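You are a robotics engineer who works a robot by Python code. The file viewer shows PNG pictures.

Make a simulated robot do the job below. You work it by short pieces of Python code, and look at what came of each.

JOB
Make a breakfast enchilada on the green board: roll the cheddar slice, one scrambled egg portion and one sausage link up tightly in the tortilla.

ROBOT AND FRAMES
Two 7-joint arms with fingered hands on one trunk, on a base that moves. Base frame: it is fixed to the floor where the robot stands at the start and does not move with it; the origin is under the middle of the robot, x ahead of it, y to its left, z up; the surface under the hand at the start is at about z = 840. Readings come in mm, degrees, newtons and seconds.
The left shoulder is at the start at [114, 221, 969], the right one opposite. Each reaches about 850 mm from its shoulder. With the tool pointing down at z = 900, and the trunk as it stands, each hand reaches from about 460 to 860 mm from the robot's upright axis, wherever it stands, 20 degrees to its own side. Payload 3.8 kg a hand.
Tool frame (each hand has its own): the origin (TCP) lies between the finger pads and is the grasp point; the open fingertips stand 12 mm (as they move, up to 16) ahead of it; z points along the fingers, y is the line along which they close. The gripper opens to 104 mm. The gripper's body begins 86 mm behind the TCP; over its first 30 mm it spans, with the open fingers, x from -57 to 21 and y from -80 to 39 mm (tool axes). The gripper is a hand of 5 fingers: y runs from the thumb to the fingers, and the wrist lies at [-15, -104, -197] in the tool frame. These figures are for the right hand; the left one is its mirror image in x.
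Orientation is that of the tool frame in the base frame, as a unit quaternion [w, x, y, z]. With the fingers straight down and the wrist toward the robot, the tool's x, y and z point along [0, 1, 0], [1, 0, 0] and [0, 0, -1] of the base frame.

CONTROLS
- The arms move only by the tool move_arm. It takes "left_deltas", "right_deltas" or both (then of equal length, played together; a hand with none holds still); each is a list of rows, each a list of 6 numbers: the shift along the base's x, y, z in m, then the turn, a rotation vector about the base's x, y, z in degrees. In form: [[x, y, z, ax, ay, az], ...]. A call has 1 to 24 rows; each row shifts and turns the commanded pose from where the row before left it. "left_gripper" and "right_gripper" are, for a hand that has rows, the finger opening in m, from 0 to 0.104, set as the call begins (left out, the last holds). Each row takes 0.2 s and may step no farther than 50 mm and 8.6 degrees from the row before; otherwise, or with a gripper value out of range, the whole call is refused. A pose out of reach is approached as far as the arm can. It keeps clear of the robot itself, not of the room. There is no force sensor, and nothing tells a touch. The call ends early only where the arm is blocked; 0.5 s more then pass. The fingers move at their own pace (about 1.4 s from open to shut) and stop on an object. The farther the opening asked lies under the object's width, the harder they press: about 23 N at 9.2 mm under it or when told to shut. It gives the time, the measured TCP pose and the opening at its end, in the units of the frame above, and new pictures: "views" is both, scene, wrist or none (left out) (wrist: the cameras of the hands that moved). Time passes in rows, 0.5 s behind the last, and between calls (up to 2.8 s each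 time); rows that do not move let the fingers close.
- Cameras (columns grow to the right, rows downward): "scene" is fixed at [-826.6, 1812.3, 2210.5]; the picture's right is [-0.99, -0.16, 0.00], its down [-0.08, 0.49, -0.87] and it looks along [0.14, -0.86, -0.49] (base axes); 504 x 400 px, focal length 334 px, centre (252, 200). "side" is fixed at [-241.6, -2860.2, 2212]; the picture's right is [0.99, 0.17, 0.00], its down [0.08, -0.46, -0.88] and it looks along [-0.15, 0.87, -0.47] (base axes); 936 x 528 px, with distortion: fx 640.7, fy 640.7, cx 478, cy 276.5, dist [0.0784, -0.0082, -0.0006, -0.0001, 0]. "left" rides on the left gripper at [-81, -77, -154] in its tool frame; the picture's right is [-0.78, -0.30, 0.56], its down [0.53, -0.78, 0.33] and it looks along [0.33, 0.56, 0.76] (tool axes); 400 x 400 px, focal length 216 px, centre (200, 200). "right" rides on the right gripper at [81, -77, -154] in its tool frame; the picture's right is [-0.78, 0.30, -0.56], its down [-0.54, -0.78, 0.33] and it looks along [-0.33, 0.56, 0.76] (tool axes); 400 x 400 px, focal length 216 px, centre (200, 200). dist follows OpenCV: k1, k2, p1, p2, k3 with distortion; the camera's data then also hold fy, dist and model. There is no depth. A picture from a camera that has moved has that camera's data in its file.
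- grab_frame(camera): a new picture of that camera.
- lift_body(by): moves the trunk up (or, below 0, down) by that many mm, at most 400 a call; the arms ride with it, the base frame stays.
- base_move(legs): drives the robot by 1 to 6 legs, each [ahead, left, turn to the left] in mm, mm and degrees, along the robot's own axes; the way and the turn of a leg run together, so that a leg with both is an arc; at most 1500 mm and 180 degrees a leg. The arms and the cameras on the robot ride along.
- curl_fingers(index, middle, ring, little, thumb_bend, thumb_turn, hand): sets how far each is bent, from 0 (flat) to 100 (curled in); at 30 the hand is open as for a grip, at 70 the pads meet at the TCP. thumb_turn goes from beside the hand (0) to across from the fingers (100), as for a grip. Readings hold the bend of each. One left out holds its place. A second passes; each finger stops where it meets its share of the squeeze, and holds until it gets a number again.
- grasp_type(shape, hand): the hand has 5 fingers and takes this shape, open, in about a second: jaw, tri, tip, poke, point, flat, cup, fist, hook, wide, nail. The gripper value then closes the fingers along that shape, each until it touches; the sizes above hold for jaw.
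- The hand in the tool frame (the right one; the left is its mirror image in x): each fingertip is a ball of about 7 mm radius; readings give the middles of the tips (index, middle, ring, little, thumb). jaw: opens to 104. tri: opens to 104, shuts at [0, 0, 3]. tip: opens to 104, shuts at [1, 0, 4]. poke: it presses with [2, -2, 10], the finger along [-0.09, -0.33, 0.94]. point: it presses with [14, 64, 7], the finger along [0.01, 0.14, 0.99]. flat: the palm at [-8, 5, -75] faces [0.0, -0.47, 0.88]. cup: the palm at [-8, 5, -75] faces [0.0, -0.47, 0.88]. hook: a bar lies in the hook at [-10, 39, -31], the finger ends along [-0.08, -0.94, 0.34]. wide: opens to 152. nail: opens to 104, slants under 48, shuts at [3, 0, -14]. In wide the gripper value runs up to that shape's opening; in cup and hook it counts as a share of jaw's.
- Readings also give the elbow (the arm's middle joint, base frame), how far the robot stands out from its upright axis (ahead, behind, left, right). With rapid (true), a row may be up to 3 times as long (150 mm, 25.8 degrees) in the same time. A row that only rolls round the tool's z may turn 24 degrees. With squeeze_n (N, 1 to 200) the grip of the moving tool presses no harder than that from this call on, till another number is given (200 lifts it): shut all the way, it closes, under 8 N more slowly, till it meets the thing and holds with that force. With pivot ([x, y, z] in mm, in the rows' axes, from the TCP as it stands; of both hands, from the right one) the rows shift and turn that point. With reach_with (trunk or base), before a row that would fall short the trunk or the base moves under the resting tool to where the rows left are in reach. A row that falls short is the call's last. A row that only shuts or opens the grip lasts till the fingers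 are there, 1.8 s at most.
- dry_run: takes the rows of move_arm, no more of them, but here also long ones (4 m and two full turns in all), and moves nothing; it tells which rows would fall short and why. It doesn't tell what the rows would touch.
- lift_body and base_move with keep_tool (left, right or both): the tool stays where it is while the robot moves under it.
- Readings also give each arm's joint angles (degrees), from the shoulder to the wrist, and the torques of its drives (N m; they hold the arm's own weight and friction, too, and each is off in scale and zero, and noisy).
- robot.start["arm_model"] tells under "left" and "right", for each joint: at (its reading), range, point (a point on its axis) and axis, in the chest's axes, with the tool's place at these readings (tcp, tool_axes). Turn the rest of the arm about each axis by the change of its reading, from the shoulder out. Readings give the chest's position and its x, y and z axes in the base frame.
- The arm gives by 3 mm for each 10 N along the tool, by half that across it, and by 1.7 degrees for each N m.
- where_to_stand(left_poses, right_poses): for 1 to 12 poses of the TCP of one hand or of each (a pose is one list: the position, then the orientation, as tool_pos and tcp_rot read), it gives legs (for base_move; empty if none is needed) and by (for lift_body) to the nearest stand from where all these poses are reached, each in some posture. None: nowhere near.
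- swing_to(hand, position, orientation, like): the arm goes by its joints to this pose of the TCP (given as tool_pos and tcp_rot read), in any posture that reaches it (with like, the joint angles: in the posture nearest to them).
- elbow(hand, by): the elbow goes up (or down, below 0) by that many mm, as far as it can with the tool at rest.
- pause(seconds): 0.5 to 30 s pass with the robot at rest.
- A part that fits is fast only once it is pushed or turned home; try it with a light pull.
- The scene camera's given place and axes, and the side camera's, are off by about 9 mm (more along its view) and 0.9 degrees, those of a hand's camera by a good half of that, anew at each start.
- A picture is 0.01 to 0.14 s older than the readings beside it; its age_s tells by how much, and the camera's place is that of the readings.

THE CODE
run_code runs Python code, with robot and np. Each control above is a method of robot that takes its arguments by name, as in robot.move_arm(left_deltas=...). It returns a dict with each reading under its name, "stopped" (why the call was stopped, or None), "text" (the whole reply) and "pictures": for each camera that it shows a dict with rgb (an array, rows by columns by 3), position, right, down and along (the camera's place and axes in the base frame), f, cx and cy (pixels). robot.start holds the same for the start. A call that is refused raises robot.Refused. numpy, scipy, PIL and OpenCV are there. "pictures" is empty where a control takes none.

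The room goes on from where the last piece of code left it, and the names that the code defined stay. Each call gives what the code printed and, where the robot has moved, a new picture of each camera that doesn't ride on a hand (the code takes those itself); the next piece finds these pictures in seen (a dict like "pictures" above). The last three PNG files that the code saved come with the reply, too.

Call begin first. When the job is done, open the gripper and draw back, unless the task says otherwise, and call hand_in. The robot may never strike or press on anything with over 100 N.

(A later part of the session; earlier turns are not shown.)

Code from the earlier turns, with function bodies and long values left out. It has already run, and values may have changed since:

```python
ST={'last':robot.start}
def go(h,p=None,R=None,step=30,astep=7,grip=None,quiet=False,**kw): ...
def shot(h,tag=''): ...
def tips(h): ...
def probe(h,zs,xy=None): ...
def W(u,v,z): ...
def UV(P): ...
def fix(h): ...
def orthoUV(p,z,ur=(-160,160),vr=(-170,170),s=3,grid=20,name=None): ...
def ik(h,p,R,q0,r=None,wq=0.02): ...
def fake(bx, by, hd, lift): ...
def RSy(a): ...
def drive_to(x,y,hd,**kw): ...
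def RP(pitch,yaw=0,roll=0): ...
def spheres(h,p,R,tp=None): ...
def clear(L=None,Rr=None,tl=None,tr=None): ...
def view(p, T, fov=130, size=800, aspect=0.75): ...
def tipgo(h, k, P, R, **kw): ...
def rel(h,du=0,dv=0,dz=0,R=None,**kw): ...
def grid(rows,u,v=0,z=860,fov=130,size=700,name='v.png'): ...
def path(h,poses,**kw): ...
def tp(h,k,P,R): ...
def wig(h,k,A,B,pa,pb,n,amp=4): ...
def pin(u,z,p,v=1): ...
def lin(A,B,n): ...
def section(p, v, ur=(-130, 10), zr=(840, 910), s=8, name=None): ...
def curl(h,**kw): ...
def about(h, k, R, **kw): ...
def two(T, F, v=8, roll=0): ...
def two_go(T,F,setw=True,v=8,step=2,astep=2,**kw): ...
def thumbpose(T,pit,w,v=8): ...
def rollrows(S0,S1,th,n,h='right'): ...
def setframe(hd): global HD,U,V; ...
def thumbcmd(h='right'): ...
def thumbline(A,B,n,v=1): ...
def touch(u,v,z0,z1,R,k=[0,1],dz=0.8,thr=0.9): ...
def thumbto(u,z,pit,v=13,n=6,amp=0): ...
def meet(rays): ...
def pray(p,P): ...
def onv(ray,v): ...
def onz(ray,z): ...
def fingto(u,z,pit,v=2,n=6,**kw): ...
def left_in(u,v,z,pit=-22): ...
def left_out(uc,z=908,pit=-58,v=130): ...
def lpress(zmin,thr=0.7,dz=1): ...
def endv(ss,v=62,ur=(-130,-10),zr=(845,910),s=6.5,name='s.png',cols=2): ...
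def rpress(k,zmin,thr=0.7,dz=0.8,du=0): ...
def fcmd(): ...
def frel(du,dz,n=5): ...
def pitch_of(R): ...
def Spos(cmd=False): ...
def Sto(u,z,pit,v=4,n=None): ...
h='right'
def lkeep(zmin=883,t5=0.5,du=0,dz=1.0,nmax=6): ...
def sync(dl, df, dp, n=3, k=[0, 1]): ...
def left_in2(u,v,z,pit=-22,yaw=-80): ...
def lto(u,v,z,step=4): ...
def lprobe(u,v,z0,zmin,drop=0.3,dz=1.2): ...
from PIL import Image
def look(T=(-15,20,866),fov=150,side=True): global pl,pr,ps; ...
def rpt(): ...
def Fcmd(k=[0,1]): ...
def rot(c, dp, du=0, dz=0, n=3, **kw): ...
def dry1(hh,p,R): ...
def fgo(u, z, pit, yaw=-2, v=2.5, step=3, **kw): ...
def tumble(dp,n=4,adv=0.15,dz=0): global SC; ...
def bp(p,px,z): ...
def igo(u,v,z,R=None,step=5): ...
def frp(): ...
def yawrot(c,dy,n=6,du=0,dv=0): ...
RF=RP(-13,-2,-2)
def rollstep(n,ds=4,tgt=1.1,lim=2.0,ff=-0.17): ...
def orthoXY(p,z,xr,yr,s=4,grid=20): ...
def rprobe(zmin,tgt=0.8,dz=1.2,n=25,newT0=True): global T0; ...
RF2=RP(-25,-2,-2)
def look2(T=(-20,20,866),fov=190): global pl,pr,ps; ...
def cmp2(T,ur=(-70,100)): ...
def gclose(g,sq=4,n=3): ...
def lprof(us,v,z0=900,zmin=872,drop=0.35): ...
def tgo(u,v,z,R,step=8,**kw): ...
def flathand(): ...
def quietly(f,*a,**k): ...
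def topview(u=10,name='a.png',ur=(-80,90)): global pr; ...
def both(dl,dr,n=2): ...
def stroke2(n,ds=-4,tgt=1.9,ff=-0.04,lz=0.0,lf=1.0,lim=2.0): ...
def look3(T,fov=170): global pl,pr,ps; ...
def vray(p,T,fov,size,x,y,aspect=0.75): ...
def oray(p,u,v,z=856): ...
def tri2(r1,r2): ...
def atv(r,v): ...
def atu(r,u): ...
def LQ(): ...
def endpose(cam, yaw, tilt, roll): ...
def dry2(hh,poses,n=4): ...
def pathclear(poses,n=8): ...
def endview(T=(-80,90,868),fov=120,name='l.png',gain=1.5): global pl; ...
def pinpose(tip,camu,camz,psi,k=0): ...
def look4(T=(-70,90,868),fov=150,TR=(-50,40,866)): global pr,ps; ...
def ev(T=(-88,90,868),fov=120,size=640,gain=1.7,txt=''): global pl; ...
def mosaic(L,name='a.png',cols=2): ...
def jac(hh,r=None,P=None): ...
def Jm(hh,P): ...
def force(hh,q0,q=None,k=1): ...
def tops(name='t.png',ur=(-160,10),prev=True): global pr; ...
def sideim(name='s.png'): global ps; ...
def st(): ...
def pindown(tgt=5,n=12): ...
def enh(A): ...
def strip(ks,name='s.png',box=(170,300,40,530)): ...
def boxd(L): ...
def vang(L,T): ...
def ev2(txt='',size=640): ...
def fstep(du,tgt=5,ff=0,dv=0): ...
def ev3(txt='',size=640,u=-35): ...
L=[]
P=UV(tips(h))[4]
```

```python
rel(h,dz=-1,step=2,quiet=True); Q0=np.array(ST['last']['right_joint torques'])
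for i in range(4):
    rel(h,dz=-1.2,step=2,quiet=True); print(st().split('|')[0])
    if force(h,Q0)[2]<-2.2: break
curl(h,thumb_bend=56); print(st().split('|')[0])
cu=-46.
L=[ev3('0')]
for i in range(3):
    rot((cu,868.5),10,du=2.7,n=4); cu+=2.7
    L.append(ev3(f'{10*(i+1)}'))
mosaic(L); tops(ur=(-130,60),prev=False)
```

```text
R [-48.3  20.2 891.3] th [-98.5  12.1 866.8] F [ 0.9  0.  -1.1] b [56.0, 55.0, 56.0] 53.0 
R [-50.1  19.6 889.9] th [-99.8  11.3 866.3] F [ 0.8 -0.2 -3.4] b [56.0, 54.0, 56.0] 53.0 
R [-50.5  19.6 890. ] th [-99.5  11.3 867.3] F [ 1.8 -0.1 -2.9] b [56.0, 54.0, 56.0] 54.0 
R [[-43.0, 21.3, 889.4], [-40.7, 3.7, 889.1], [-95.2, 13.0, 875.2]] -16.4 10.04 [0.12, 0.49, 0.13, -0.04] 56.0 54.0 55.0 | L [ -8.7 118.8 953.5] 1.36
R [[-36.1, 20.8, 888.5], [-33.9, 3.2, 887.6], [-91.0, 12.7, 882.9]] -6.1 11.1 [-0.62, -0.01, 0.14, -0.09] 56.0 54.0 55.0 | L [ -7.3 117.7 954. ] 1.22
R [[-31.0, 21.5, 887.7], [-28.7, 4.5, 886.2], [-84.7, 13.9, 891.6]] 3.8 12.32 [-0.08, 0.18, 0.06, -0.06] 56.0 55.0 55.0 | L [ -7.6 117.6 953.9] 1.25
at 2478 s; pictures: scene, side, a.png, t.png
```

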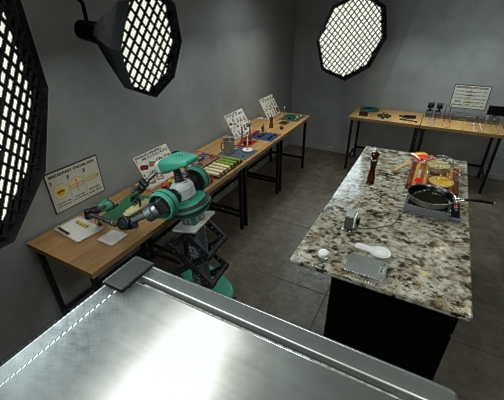

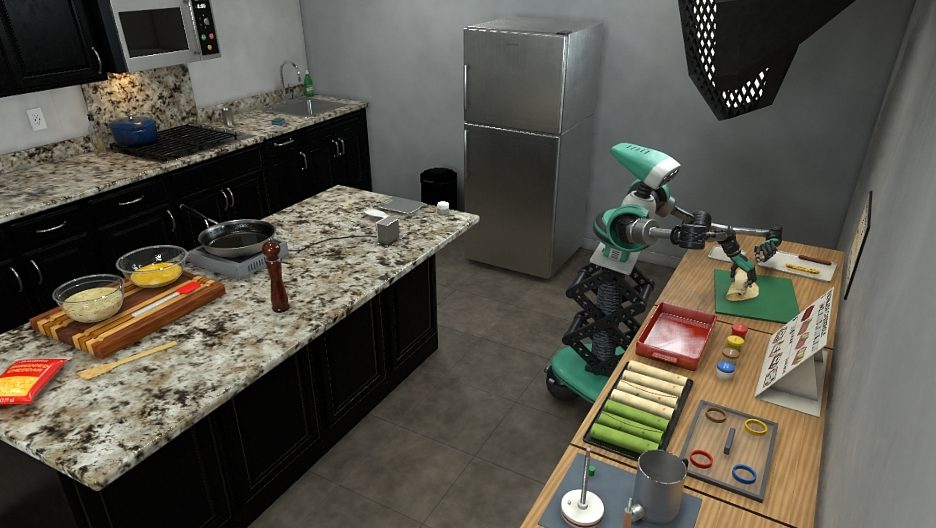

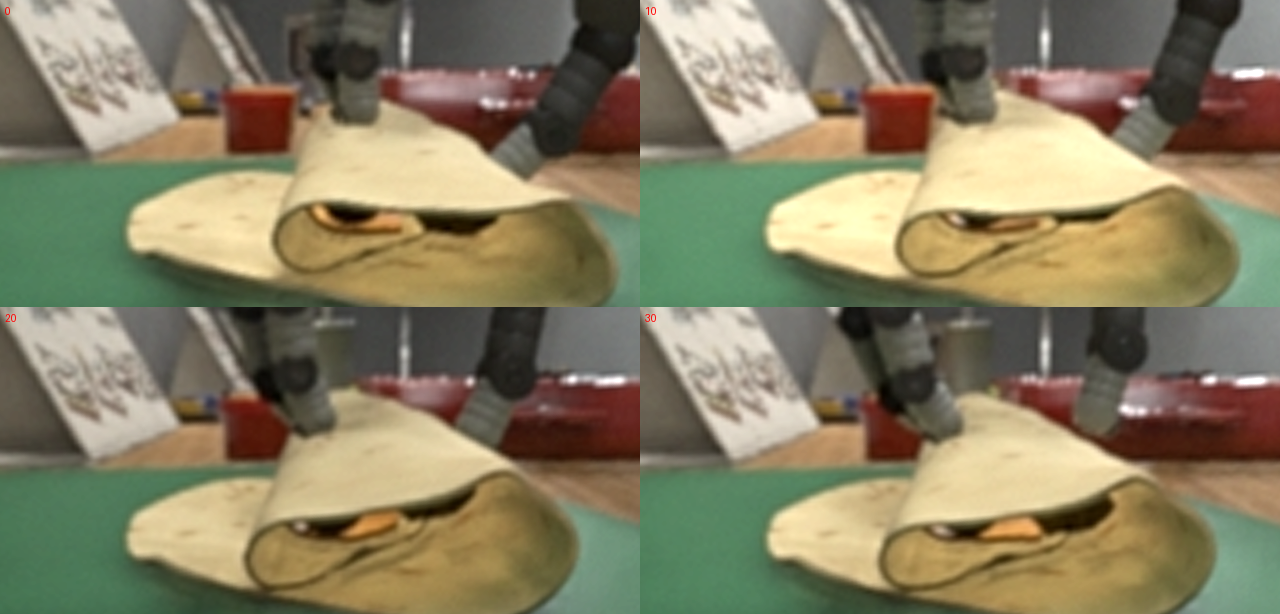

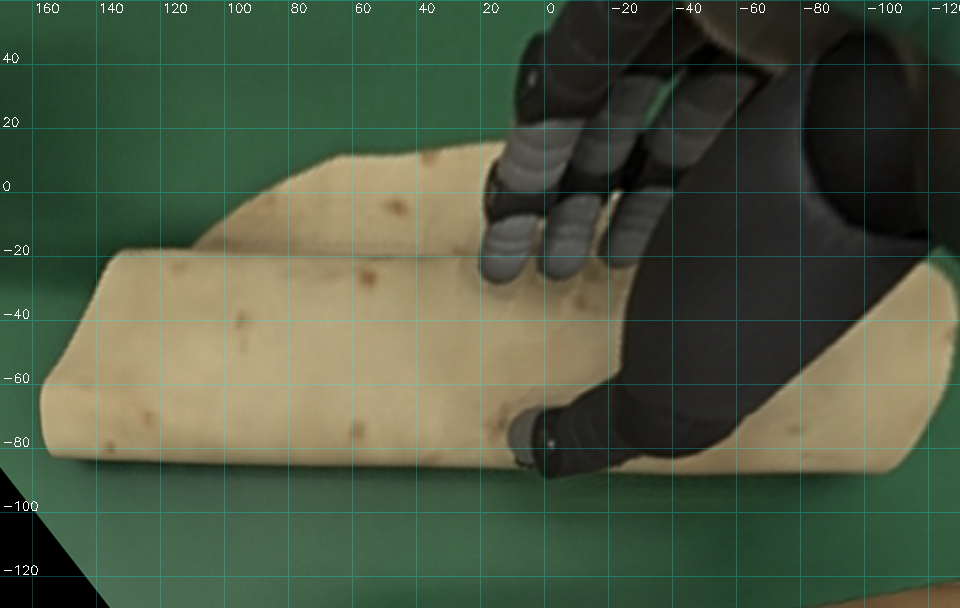

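```python
curl(h,thumb_bend=40)
rel(h,du=-16,dz=2.5,step=3,quiet=True); print(st().split('|')[0])
rel(h,du=-3,dz=6,step=2,quiet=True); rel(h,dz=70,step=12,quiet=True)
L=[ev3('released')]
flathand()
print(np.round(UV(tips(h)),1))
Image.fromarray(ev3('released',1000)).save('a.png'); tops(ur=(-130,60),prev=False)
ps=[tp(h,0,W(-45,25,893),RF),tp(h,0,W(40,25,882),RF),tp(h,0,W(125,25,872),RF)]
print(dry2(h,ps)); print([clear(Rr=p_) for p_ in ps])
for p_,R_ in ps[:1]: print(np.round(UV(p_+R_.apply(np.array(ST['last']['right_fingertips']))),1))
```

```text
R [-50.   21.4 889.5] th [-118.9    9.5  894.3] F [ 0.4  0.1 -1.9] b [57.0, 57.0, 56.0] 42.0 
[[11.5, 95.5, -22.5], [-9.3, 105.1, -18.2], [-31.5, 94.7, -22.5], [-55.5, 75.8, -35.6], [107.5, -46.1, -89.9]]
[[  22.6   26.6  984.7]
 [  32.5    6.3  978.8]
 [  23.2  -16.4  983. ]
 [   6.1  -41.5  996.4]
 [-116.7  115.  1065.9]]
every row is in reach right fingertips at the last pose, as now bent (base frame): [[628.0, -291.0, 872.0], [630.0, -316.0, 870.0], [613.0, -332.0, 872.0], [584.0, -346.0, 882.0], [519.0, -148.0, 902.0]]
[(94, 0, 4, 875, 872), (77, 0, 6, 875, 861), (29, 4, 56, 875, 851)]
[[ -45.    25.   893. ]
 [ -35.6    3.7  891.7]
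 [ -47.6  -17.9  894.3]
 [ -70.   -40.7  903.6]
 [-193.8  128.6  923.5]]
at 2489 s; pictures: scene, side, a.png, t.png
```

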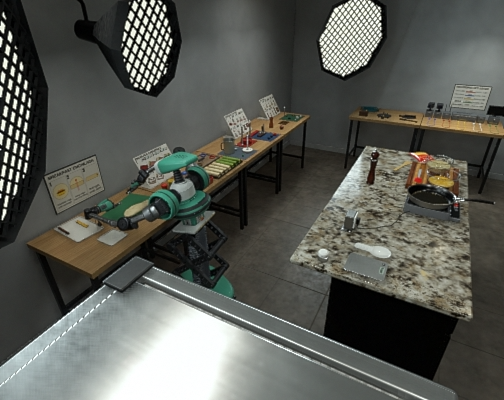

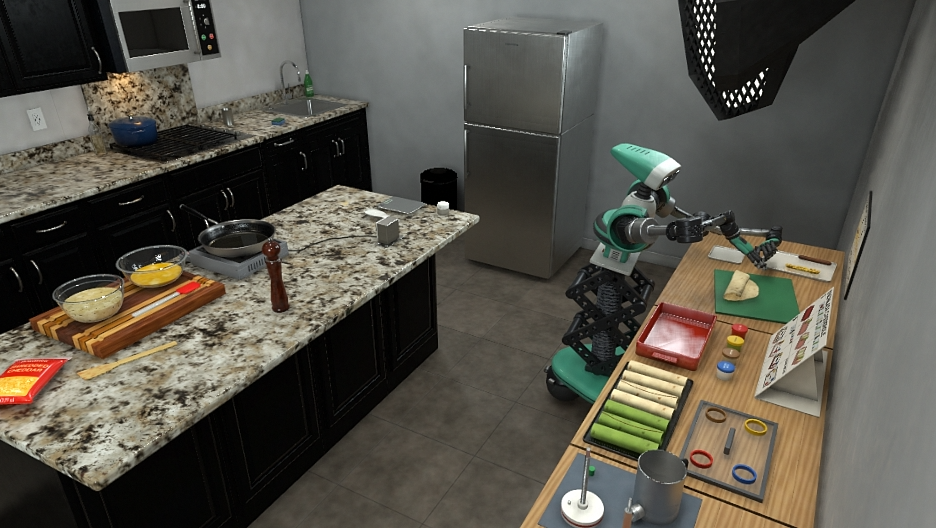

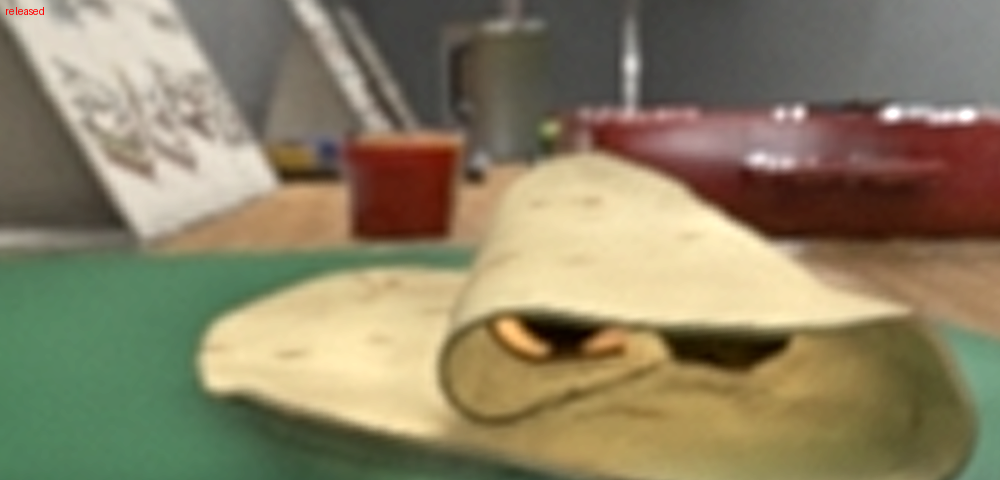

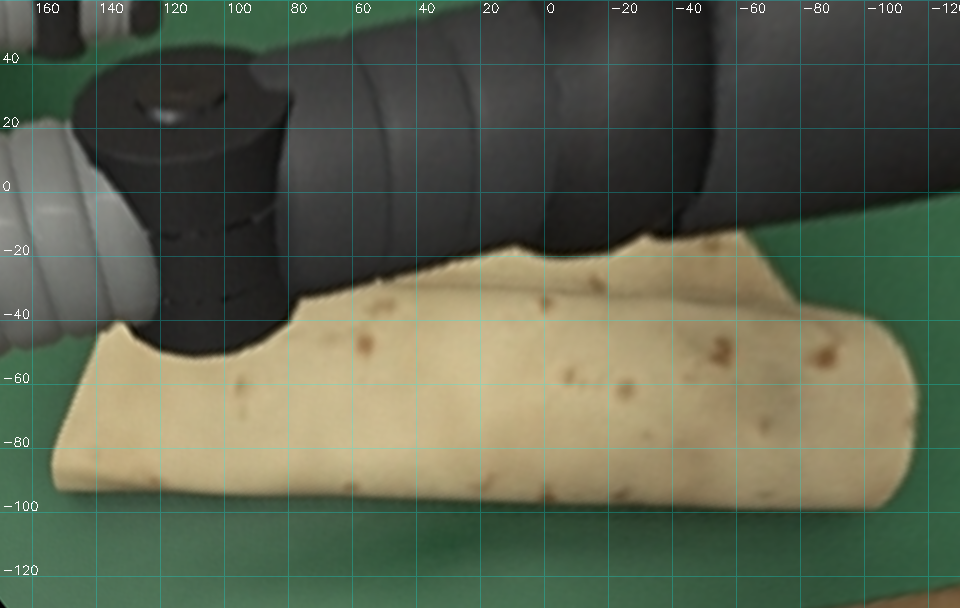

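```python
go(h,*tp(h,0,W(-38,27,935),RF),step=15,astep=5,quiet=True)
igo(-38,27,903,RF,step=8); igo(-38,27,900,RF)
RD_=np.array([1,-0.024])
rel(h,dz=-1.5,step=2,quiet=True); rel(h,dz=-1.5,step=2,quiet=True); Q0=np.array(ST['last']['right_joint torques']); T0=Q0[4]
def st2():
    q=ST['last']['right_joint torques']; T=UV(tips(h)); return f"{np.round(T[0],1)} mid {np.round(T[1,2],1)} F {force(h,Q0)} d5 {q[4]-T0:.2f} b {ST['last']['right_bend'][:4]}"
print(st2())
for i in range(10):
    rel(h,dz=-1.3,step=2,quiet=True); print(st2())
    if ST['last']['right_joint torques'][4]-T0>0.8 or UV(tips(h))[0,2]<884: break
Image.fromarray(ev3('flat',1000)).save('a.png')
```

```text
[-38.   28.2 897.1] mid 900.1 F [0. 0. 0.] d5 0.00 b [3.0, 1.0, 1.0, 0.0]
[-37.7  29.1 896.3] mid 896.7 F [-1.6 -0.3  0.8] d5 0.13 b [1.0, 1.0, 1.0, 0.0]
[-37.7  28.  894.4] mid 895.9 F [-0.4  0.   0. ] d5 0.04 b [2.0, 1.0, 1.0, 0.0]
[-37.3  28.9 891.7] mid 894.8 F [-1.8 -0.4  1. ] d5 0.12 b [3.0, 1.0, 1.0, 0.0]
[-35.4  29.6 891.8] mid 893.8 F [-2.1 -0.4  1. ] d5 0.17 b [2.0, 1.0, 1.0, 0.0]
[-37.1  28.6 891.1] mid 893.4 F [-1.4 -0.2  0.6] d5 0.13 b [3.0, 1.0, 1.0, 0.0]
[-36.9  27.8 886.4] mid 890.6 F [-3.2 -0.9  1. ] d5 0.27 b [3.0, 1.0, 1.0, 0.0]
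[-37.7  28.  887.1] mid 890.5 F [-1.2 -0.5 -0.6] d5 0.38 b [3.0, 1.0, 1.0, 0.0]
[-38.3  29.  885.3] mid 888.9 F [-2.2 -0.6 -0.4] d5 0.46 b [3.0, 1.0, 1.0, 0.0]
[-36.9  26.2 886.4] mid 888.4 F [-2.2 -0.6 -0.9] d5 0.56 b [2.0, 1.0, 1.0, 0.0]
[-38.2  28.6 886.6] mid 887.3 F [-2.  -0.8 -0.7] d5 0.44 b [1.0, 1.0, 1.0, 0.0]
at 2501 s; pictures: scene, side, a.png
```

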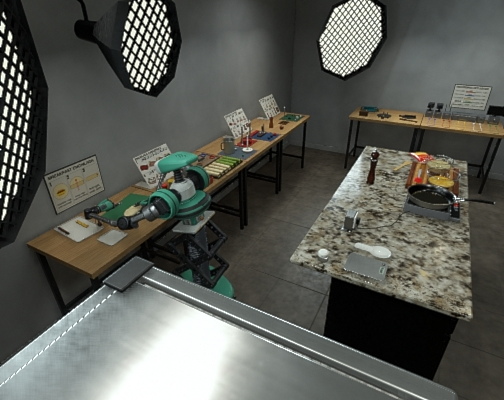

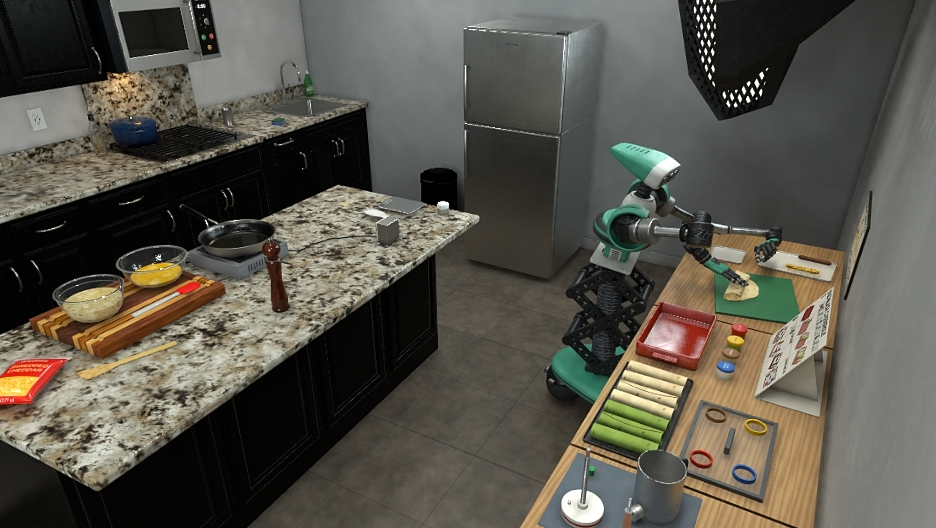

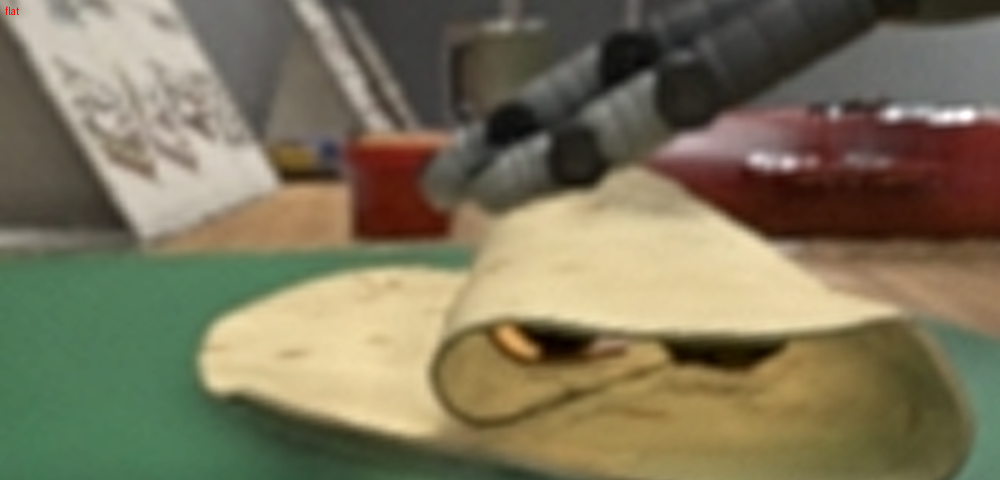

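```python
rel(h,dz=8,step=3,quiet=True)
igo(-36,27,899,RF2); igo(-36,27,897,RF2)
print(np.round(UV(tips(h)),1), clear())
rel(h,dz=-1.3,step=2,quiet=True); t1=ST['last']['right_joint torques'][4]; rel(h,dz=-1.3,step=2,quiet=True); Q0=np.array(ST['last']['right_joint torques']); T0=(Q0[4]+t1)/2
print(st2())
for i in range(12):
    rel(h,dz=-1.3,step=2,quiet=True); print(st2())
    if ST['last']['right_joint torques'][4]-T0>0.8 or UV(tips(h))[0,2]<884: break
Image.fromarray(ev3('flat',1000)).save('a.png')
print(dry2(h,[tp(h,0,W(40,25,880),RF2),tp(h,0,W(135,25,868),RF2)]))
```

```text
[[ -36.8   25.4  896.5]
 [ -25.     4.3  901.6]
 [ -36.2  -17.5  902.4]
 [ -60.   -40.1  912.1]
 [-185.1  130.8  899.6]] (89, 0, 4, 875, 851)
[-37.4  27.6 893.9] mid 898.4 F [0. 0. 0.] d5 0.00 b [2.0, 1.0, 1.0, 0.0]
[-38.8  26.6 889.6] mid 895.9 F [ 0.7  0.1 -0.5] d5 0.05 b [3.0, 1.0, 1.0, 0.0]
[-35.4  27.1 891.5] mid 894.9 F [-1.  -0.1  0.2] d5 0.09 b [1.0, 1.0, 1.0, 0.0]
[-36.5  25.6 890.5] mid 894.6 F [-0.2 -0.2 -0.2] d5 0.11 b [2.0, 1.0, 1.0, 0.0]
[-36.6  27.1 887.3] mid 893.0 F [-0.4  0.  -0.2] d5 0.08 b [3.0, 1.0, 1.0, 0.0]
[-37.9  27.1 885.8] mid 891.6 F [-1.1 -0.1 -0.7] d5 0.19 b [2.0, 1.0, 1.0, 0.0]
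[-36.5  27.4 887. ] mid 891.1 F [-1.1  0.1 -1.7] d5 0.37 b [2.0, 1.0, 1.0, 0.0]
[-36.8  26.8 887.6] mid 890.1 F [-0.1  0.4 -2. ] d5 0.35 b [1.0, 1.0, 1.0, 0.0]
[-36.9  26.5 887.6] mid 889.3 F [-0.6  0.1 -1.8] d5 0.37 b [0.0, 1.0, 1.0, 0.0]
[-38.3  28.2 887.9] mid 888.5 F [-0.8  0.3 -2.1] d5 0.40 b [0.0, 1.0, 1.0, 0.0]
[-37.7  25.6 888.4] mid 887.6 F [-0.3  0.5 -2.5] d5 0.40 b [0.0, 1.0, 1.0, 0.0]
[-37.5  27.5 888.9] mid 886.2 F [-0.9  0.3 -2. ] d5 0.35 b [0.0, 1.0, 1.0, 0.0]
[-38.   26.2 888.4] mid 885.3 F [-0.4  0.4 -2.8] d5 0.48 b [0.0, 1.0, 1.0, 0.0]
every row is in reach right fingertips at the last pose, as now bent (base frame): [[638.0, -295.0, 868.0], [639.0, -318.0, 864.0], [622.0, -336.0, 866.0], [593.0, -348.0, 875.0], [525.0, -149.0, 862.0]]
at 2512 s; pictures: scene, side, a.png
```

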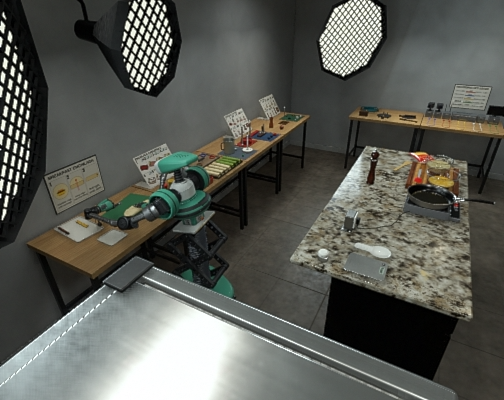

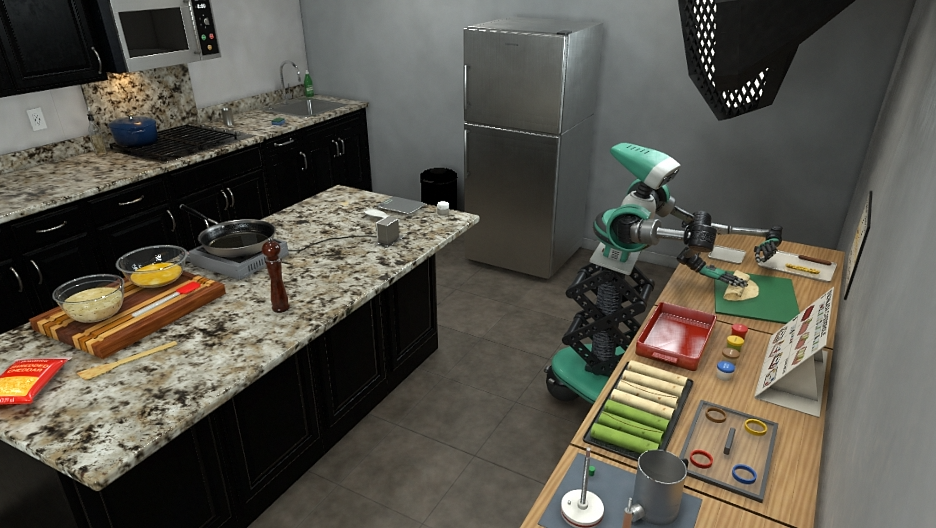

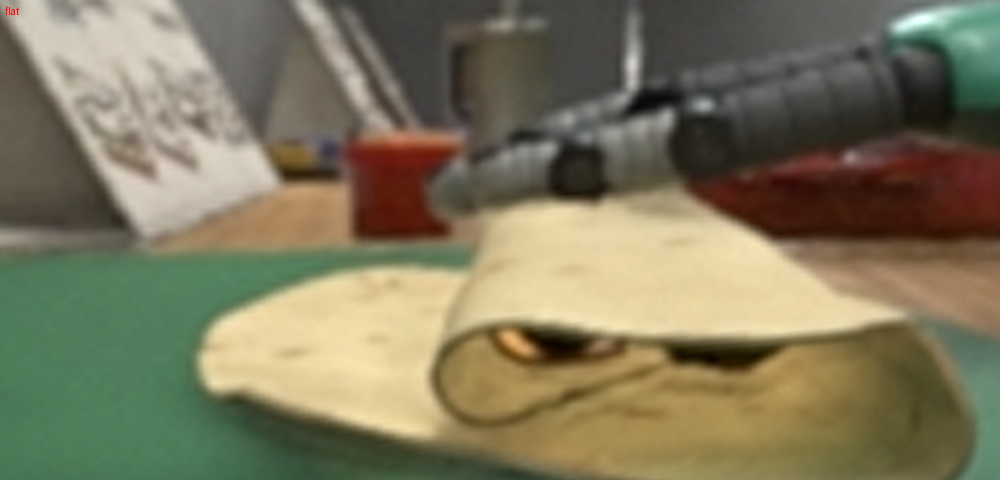

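```python
def rs(n,ds=4,tgt=0.95,lim=1.5,ff=-0.11):
    for i in range(n):
        d=ST['last']['right_joint torques'][4]-T0
        dz=float(np.clip(0.5*(d-tgt)/0.22,-lim,lim))+ff*ds
        rel(h,du=ds*RD_[0],dv=ds*RD_[1],dz=dz,step=2.5,quiet=True)
        print(st2(),'th',np.round(UV(tips(h))[4]))
        if ST['last']['stopped'] or ST['last']['right_joint torques'][4]-T0>3 or UV(tips(h))[:,2].min()<863: print('LIMIT'); break
rs(2,ds=0)
L=[]
for k in range(2):
    rs(4); L.append(ev3(f's{k}'))
mosaic(L)
```

```text
[-37.2  27.9 887.6] mid 883.1 F [ 0.1  0.7 -3.6] d5 0.52 b [0.0, 1.0, 0.0, 0.0] th [-188.  133.  880.]
[-35.5  28.8 888.3] mid 883.9 F [-0.1  0.6 -4. ] d5 0.65 b [0.0, 1.0, 0.0, 0.0] th [-187.  134.  881.]
[-31.9  27.2 889.5] mid 883.6 F [ 0.7  0.6 -4.6] d5 0.69 b [0.0, 1.0, 0.0, 0.0] th [-183.  133.  880.]
[-28.3  27.4 888.4] mid 882.5 F [ 0.8  0.5 -4.7] d5 0.80 b [0.0, 1.0, 0.0, 0.0] th [-180.  133.  879.]
[-22.9  26.9 887.6] mid 881.7 F [ 0.4  0.4 -4.7] d5 0.87 b [0.0, 1.0, 1.0, 0.0] th [-174.  133.  878.]
[-18.4  27.5 887.5] mid 881.2 F [ 0.8  0.1 -4.7] d5 0.91 b [0.0, 1.0, 1.0, 0.0] th [-172.  132.  878.]
[-15.4  27.1 886. ] mid 879.3 F [ 1.2  0.1 -5.2] d5 0.92 b [0.0, 1.0, 1.0, 0.0] th [-168.  132.  876.]
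[-11.2  27.  885.9] mid 879.3 F [ 1.8  0.4 -5.5] d5 0.94 b [0.0, 1.0, 1.0, 0.0] th [-164.  132.  875.]
[ -7.6  27.  885. ] mid 878.3 F [-0.2  1.1 -5.1] d5 0.90 b [0.0, 1.0, 1.0, 0.0] th [-160.  132.  875.]
[ -3.9  27.4 886.9] mid 879.6 F [ 1.9  0.9 -5.5] d5 0.82 b [0.0, 1.0, 1.0, 0.0] th [-156.  133.  876.]
at 2519 s; pictures: scene, side, a.png
```

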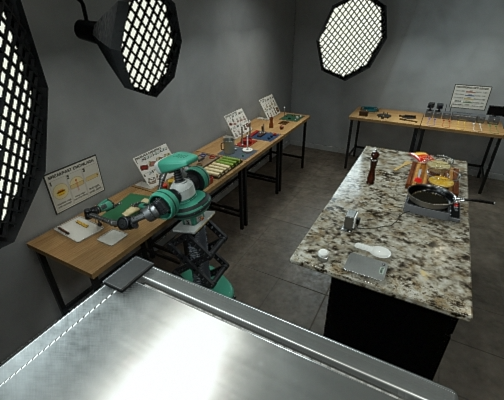

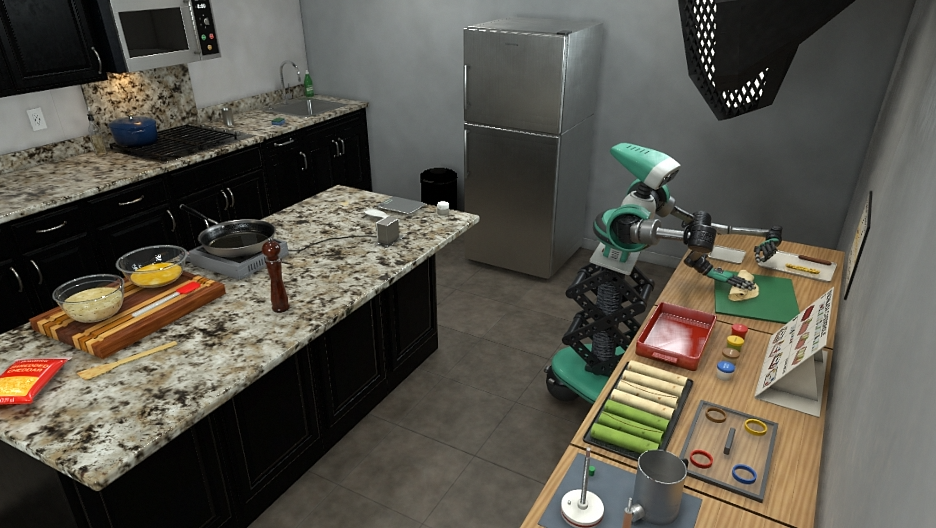

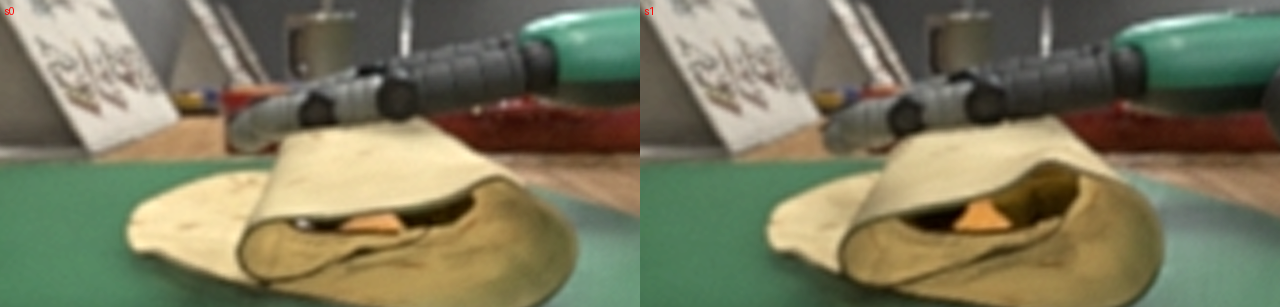

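```python
L=[]
for k in range(4):
    rs(2,ff=-0.05); L.append(ev3(f's{k}',u=-20))
mosaic(L)
```

```text
[-8.000e-01  2.810e+01  8.845e+02] mid 878.0 F [ 1.6  0.3 -6.4] d5 1.11 b [0.0, 1.0, 1.0, 0.0] th [-153.  132.  874.]
[  3.8  27.  885.3] mid 878.8 F [ 1.9  0.3 -6.4] d5 1.18 b [0.0, 1.0, 1.0, 0.0] th [-148.  132.  874.]
[  8.9  27.  885.7] mid 879.2 F [ 1.8  0.7 -5.6] d5 0.99 b [0.0, 1.0, 1.0, 0.0] th [-144.  131.  876.]
[ 11.9  27.1 883.9] mid 878.4 F [ 0.2  0.9 -4.7] d5 0.81 b [0.0, 1.0, 1.0, 0.0] th [-140.  133.  875.]
[ 16.9  25.4 883.3] mid 876.4 F [ 2.9  0.5 -4.1] d5 0.61 b [0.0, 1.0, 1.0, 0.0] th [-136.  131.  873.]
[ 20.7  25.3 884.1] mid 877.1 F [ 2.7  0.5 -4.5] d5 0.70 b [0.0, 1.0, 1.0, 0.0] th [-132.  130.  874.]
[ 25.   25.5 883.6] mid 876.7 F [ 3.4  0.3 -5.4] d5 0.92 b [0.0, 1.0, 1.0, 0.0] th [-128.  131.  873.]
[ 26.6  26.9 884.2] mid 877.3 F [ 4.7 -0.1 -5.5] d5 1.00 b [0.0, 1.0, 1.0, 0.0] th [-126.  130.  873.]
at 2526 s; pictures: scene, side, a.png
```

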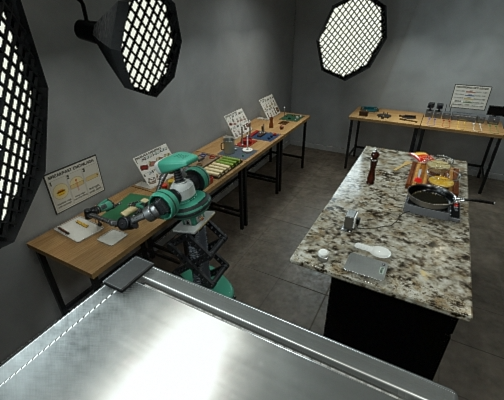

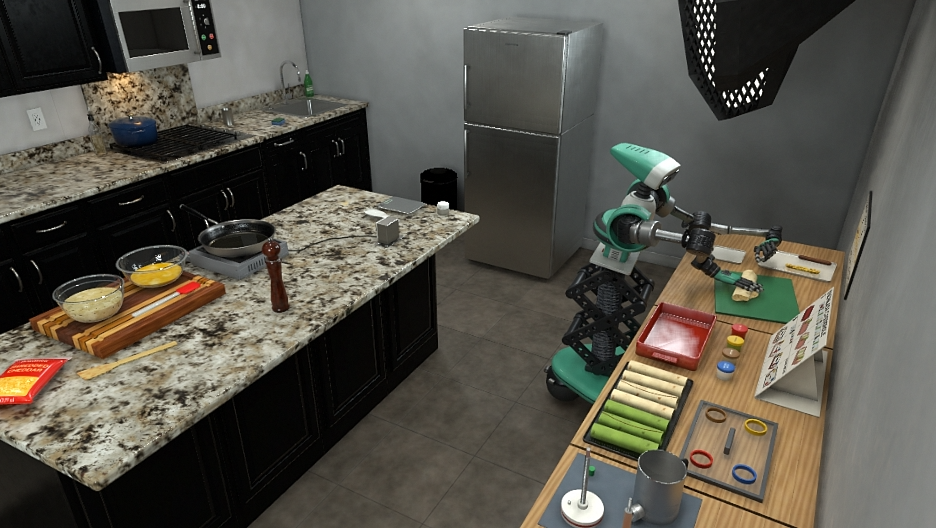

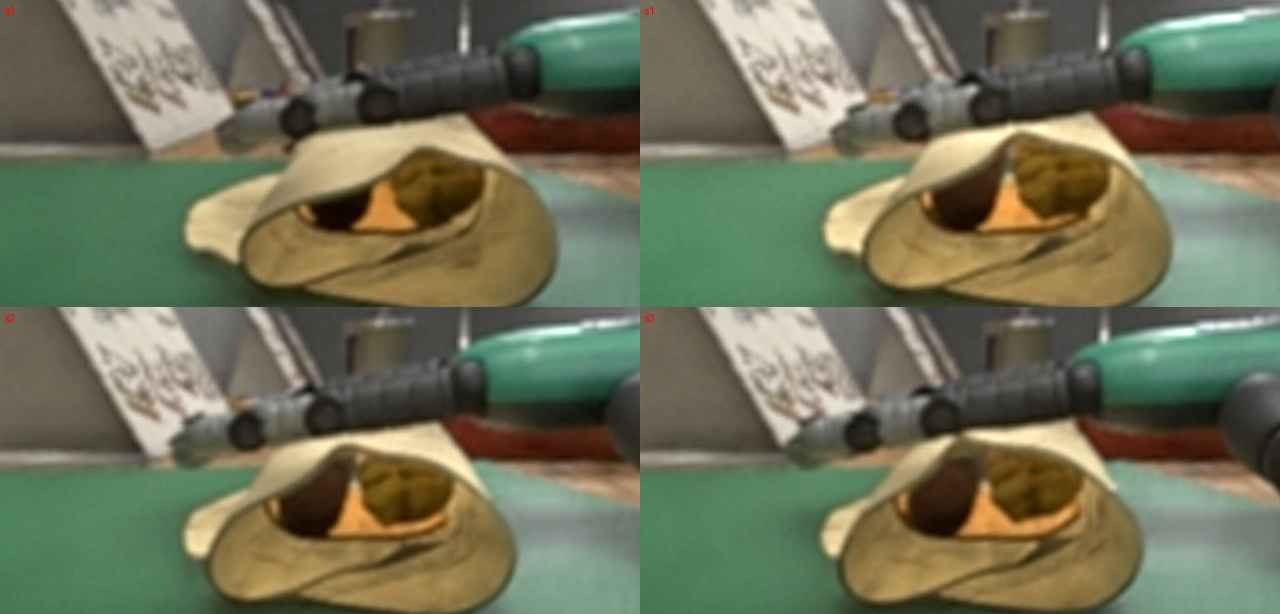

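```python
A=ev((-60,80,885),fov=330,size=1100,gain=1.3,txt='wide'); Image.fromarray(A).save('a.png')
pr=shot('right'); Image.fromarray(pr['rgb']).resize((800,800),Image.LANCZOS).save('b.png')
sideim()
print(np.round(UV(tips(h)),1),Fcmd(0),ST['last']['right_joint torques'],Q0)
```

```text
[[ 2.660e+01  2.690e+01  8.842e+02]
 [ 3.510e+01  4.500e+00  8.773e+02]
 [ 2.560e+01 -1.860e+01  8.789e+02]
 [ 3.000e-01 -4.020e+01  8.873e+02]
 [-1.258e+02  1.299e+02  8.730e+02]] [ 28.97232154  29.47513123 880.14593883] [12.22, 1.21, 4.65, -0.94, 0.13, -0.13, -0.09] [12.36 -0.21  5.89 -0.13 -0.87 -0.82  0.07]
at 2526 s; pictures: a.png, b.png, s.png
```

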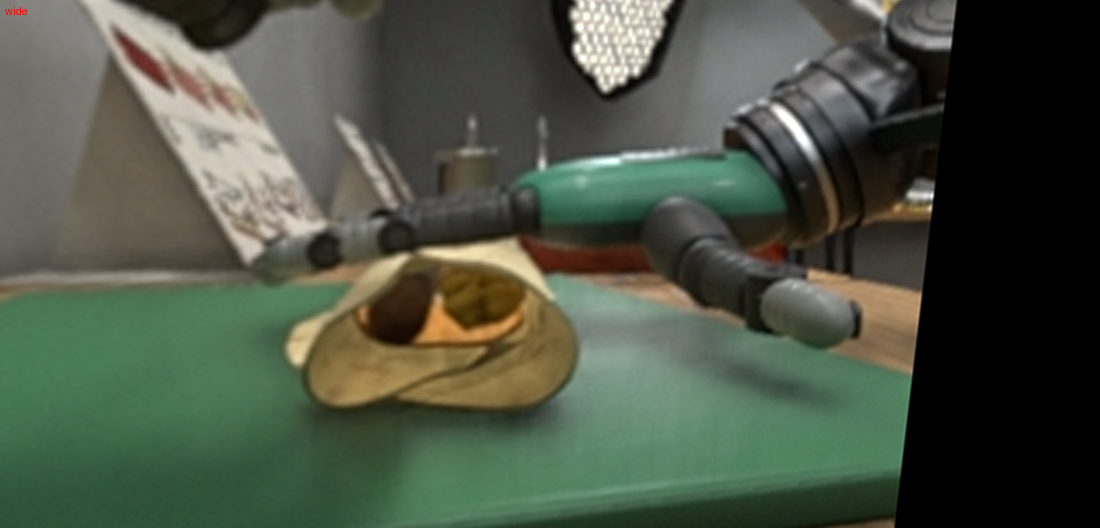

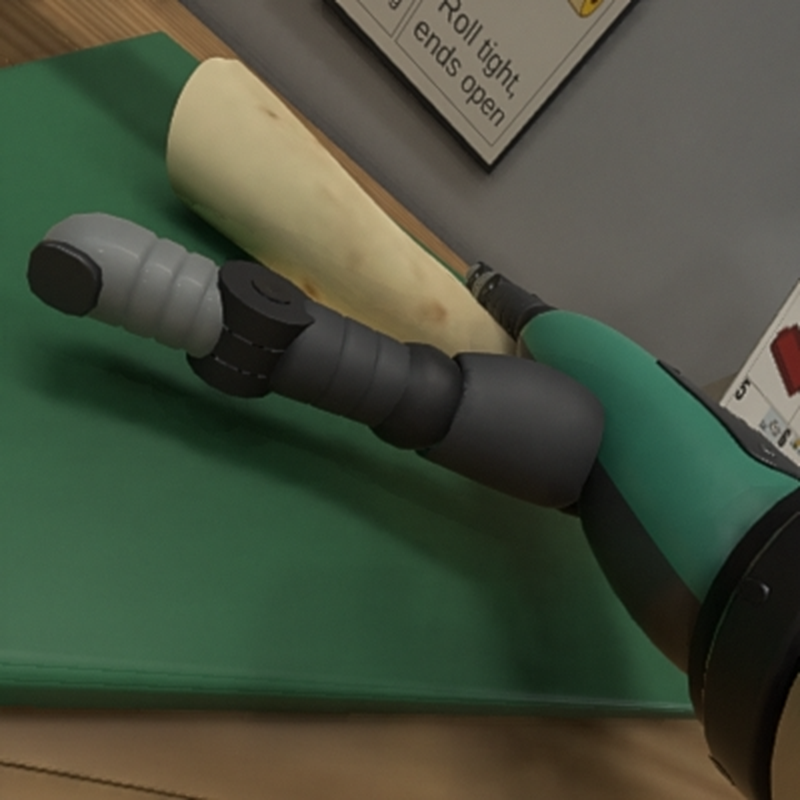

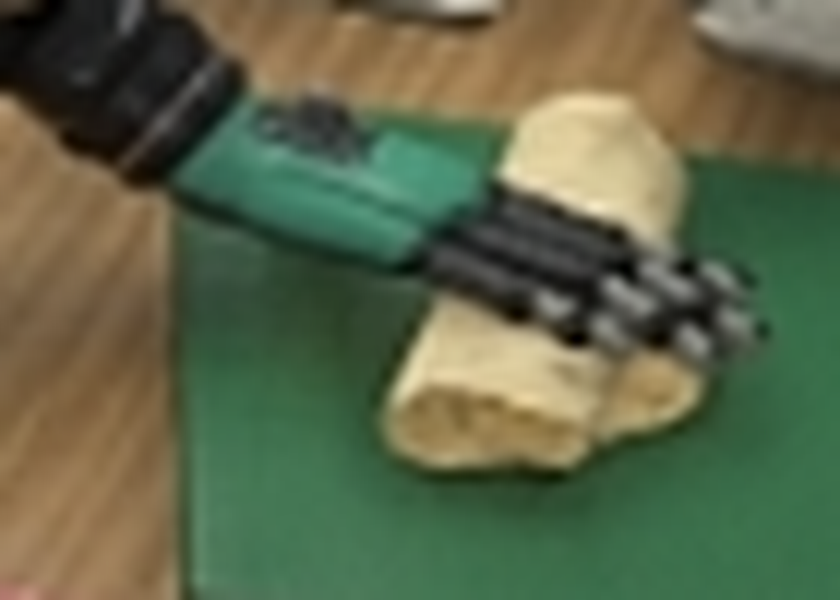

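```python
L=[]
for k in range(2):
    rs(2,ff=-0.08); L.append(ev3(f's{k}',u=-15))
mosaic(L); sideim()
```

```text
[ 32.   28.  883.4] mid 876.5 F [ 4.   0.5 -5.7] d5 0.95 b [0.0, 1.0, 1.0, 0.0] th [-120.  131.  872.]
[ 36.3  28.  882.4] mid 875.4 F [ 5.3  0.6 -7. ] d5 1.09 b [0.0, 1.0, 1.0, 0.0] th [-116.  132.  872.]
[ 41.5  26.9 883.1] mid 876.1 F [ 4.2  0.4 -6.8] d5 1.14 b [0.0, 1.0, 1.0, 0.0] th [-111.  130.  872.]
[ 42.7  27.2 884.5] mid 877.5 F [ 4.4  0.9 -5.8] d5 0.90 b [0.0, 1.0, 1.0, 0.0] th [-110.  130.  874.]
at 2529 s; pictures: scene, side, a.png, s.png
```

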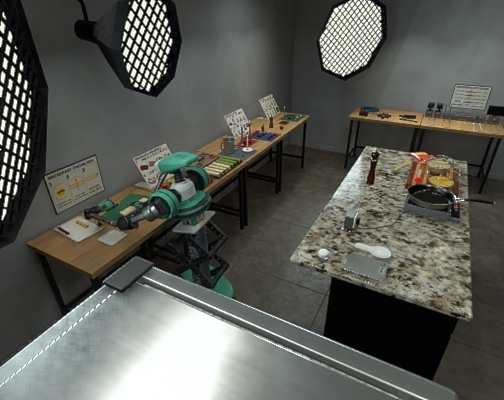

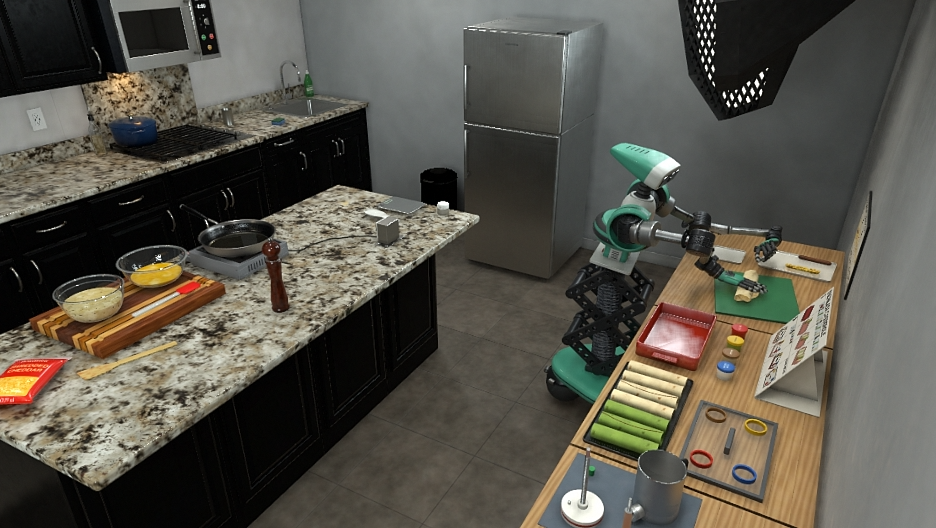

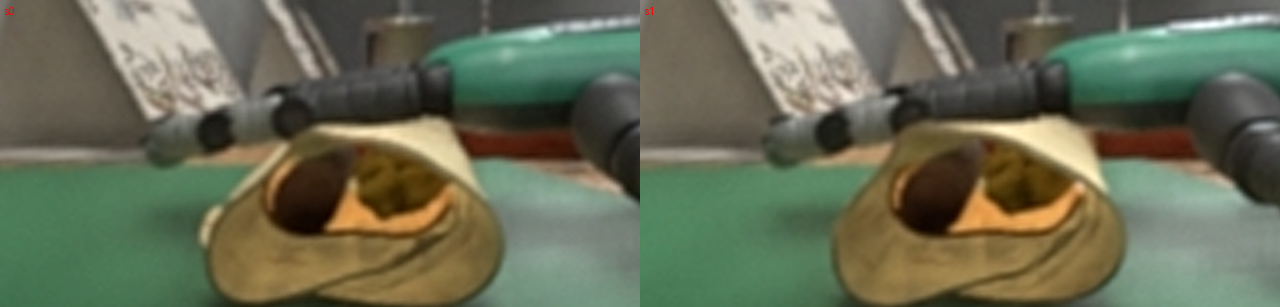

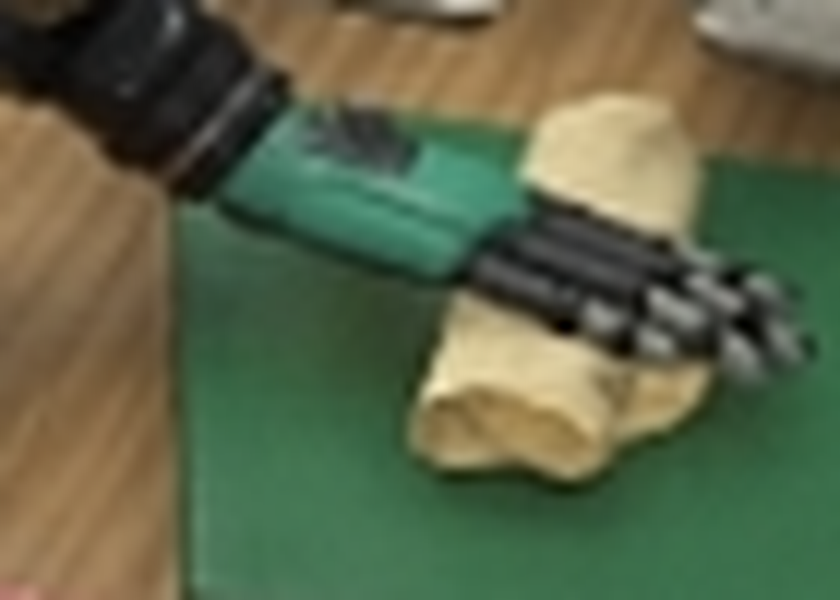

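```python
L=[]
for k in range(4):
    rel(h,dz=4,step=1,quiet=True); print(st2()); L.append(ev3(f'up{k}',u=-15))
mosaic(L); sideim()
```

```text
[ 44.9  27.2 882.4] mid 877.5 F [ 2.2  0.  -1.7] d5 0.39 b [0.0, 1.0, 1.0, 0.0]
[ 47.3  25.6 884.5] mid 880.2 F [ 2.6  0.4 -0.6] d5 0.08 b [0.0, 1.0, 1.0, 0.0]
[ 45.7  26.6 889.1] mid 884.8 F [ 1.4  0.5 -0.1] d5 0.02 b [0.0, 1.0, 1.0, 0.0]
[ 45.9  26.2 892.8] mid 888.5 F [1.3 0.4 0. ] d5 -0.01 b [0.0, 1.0, 1.0, 0.0]
at 2534 s; pictures: scene, side, a.png, s.png
```

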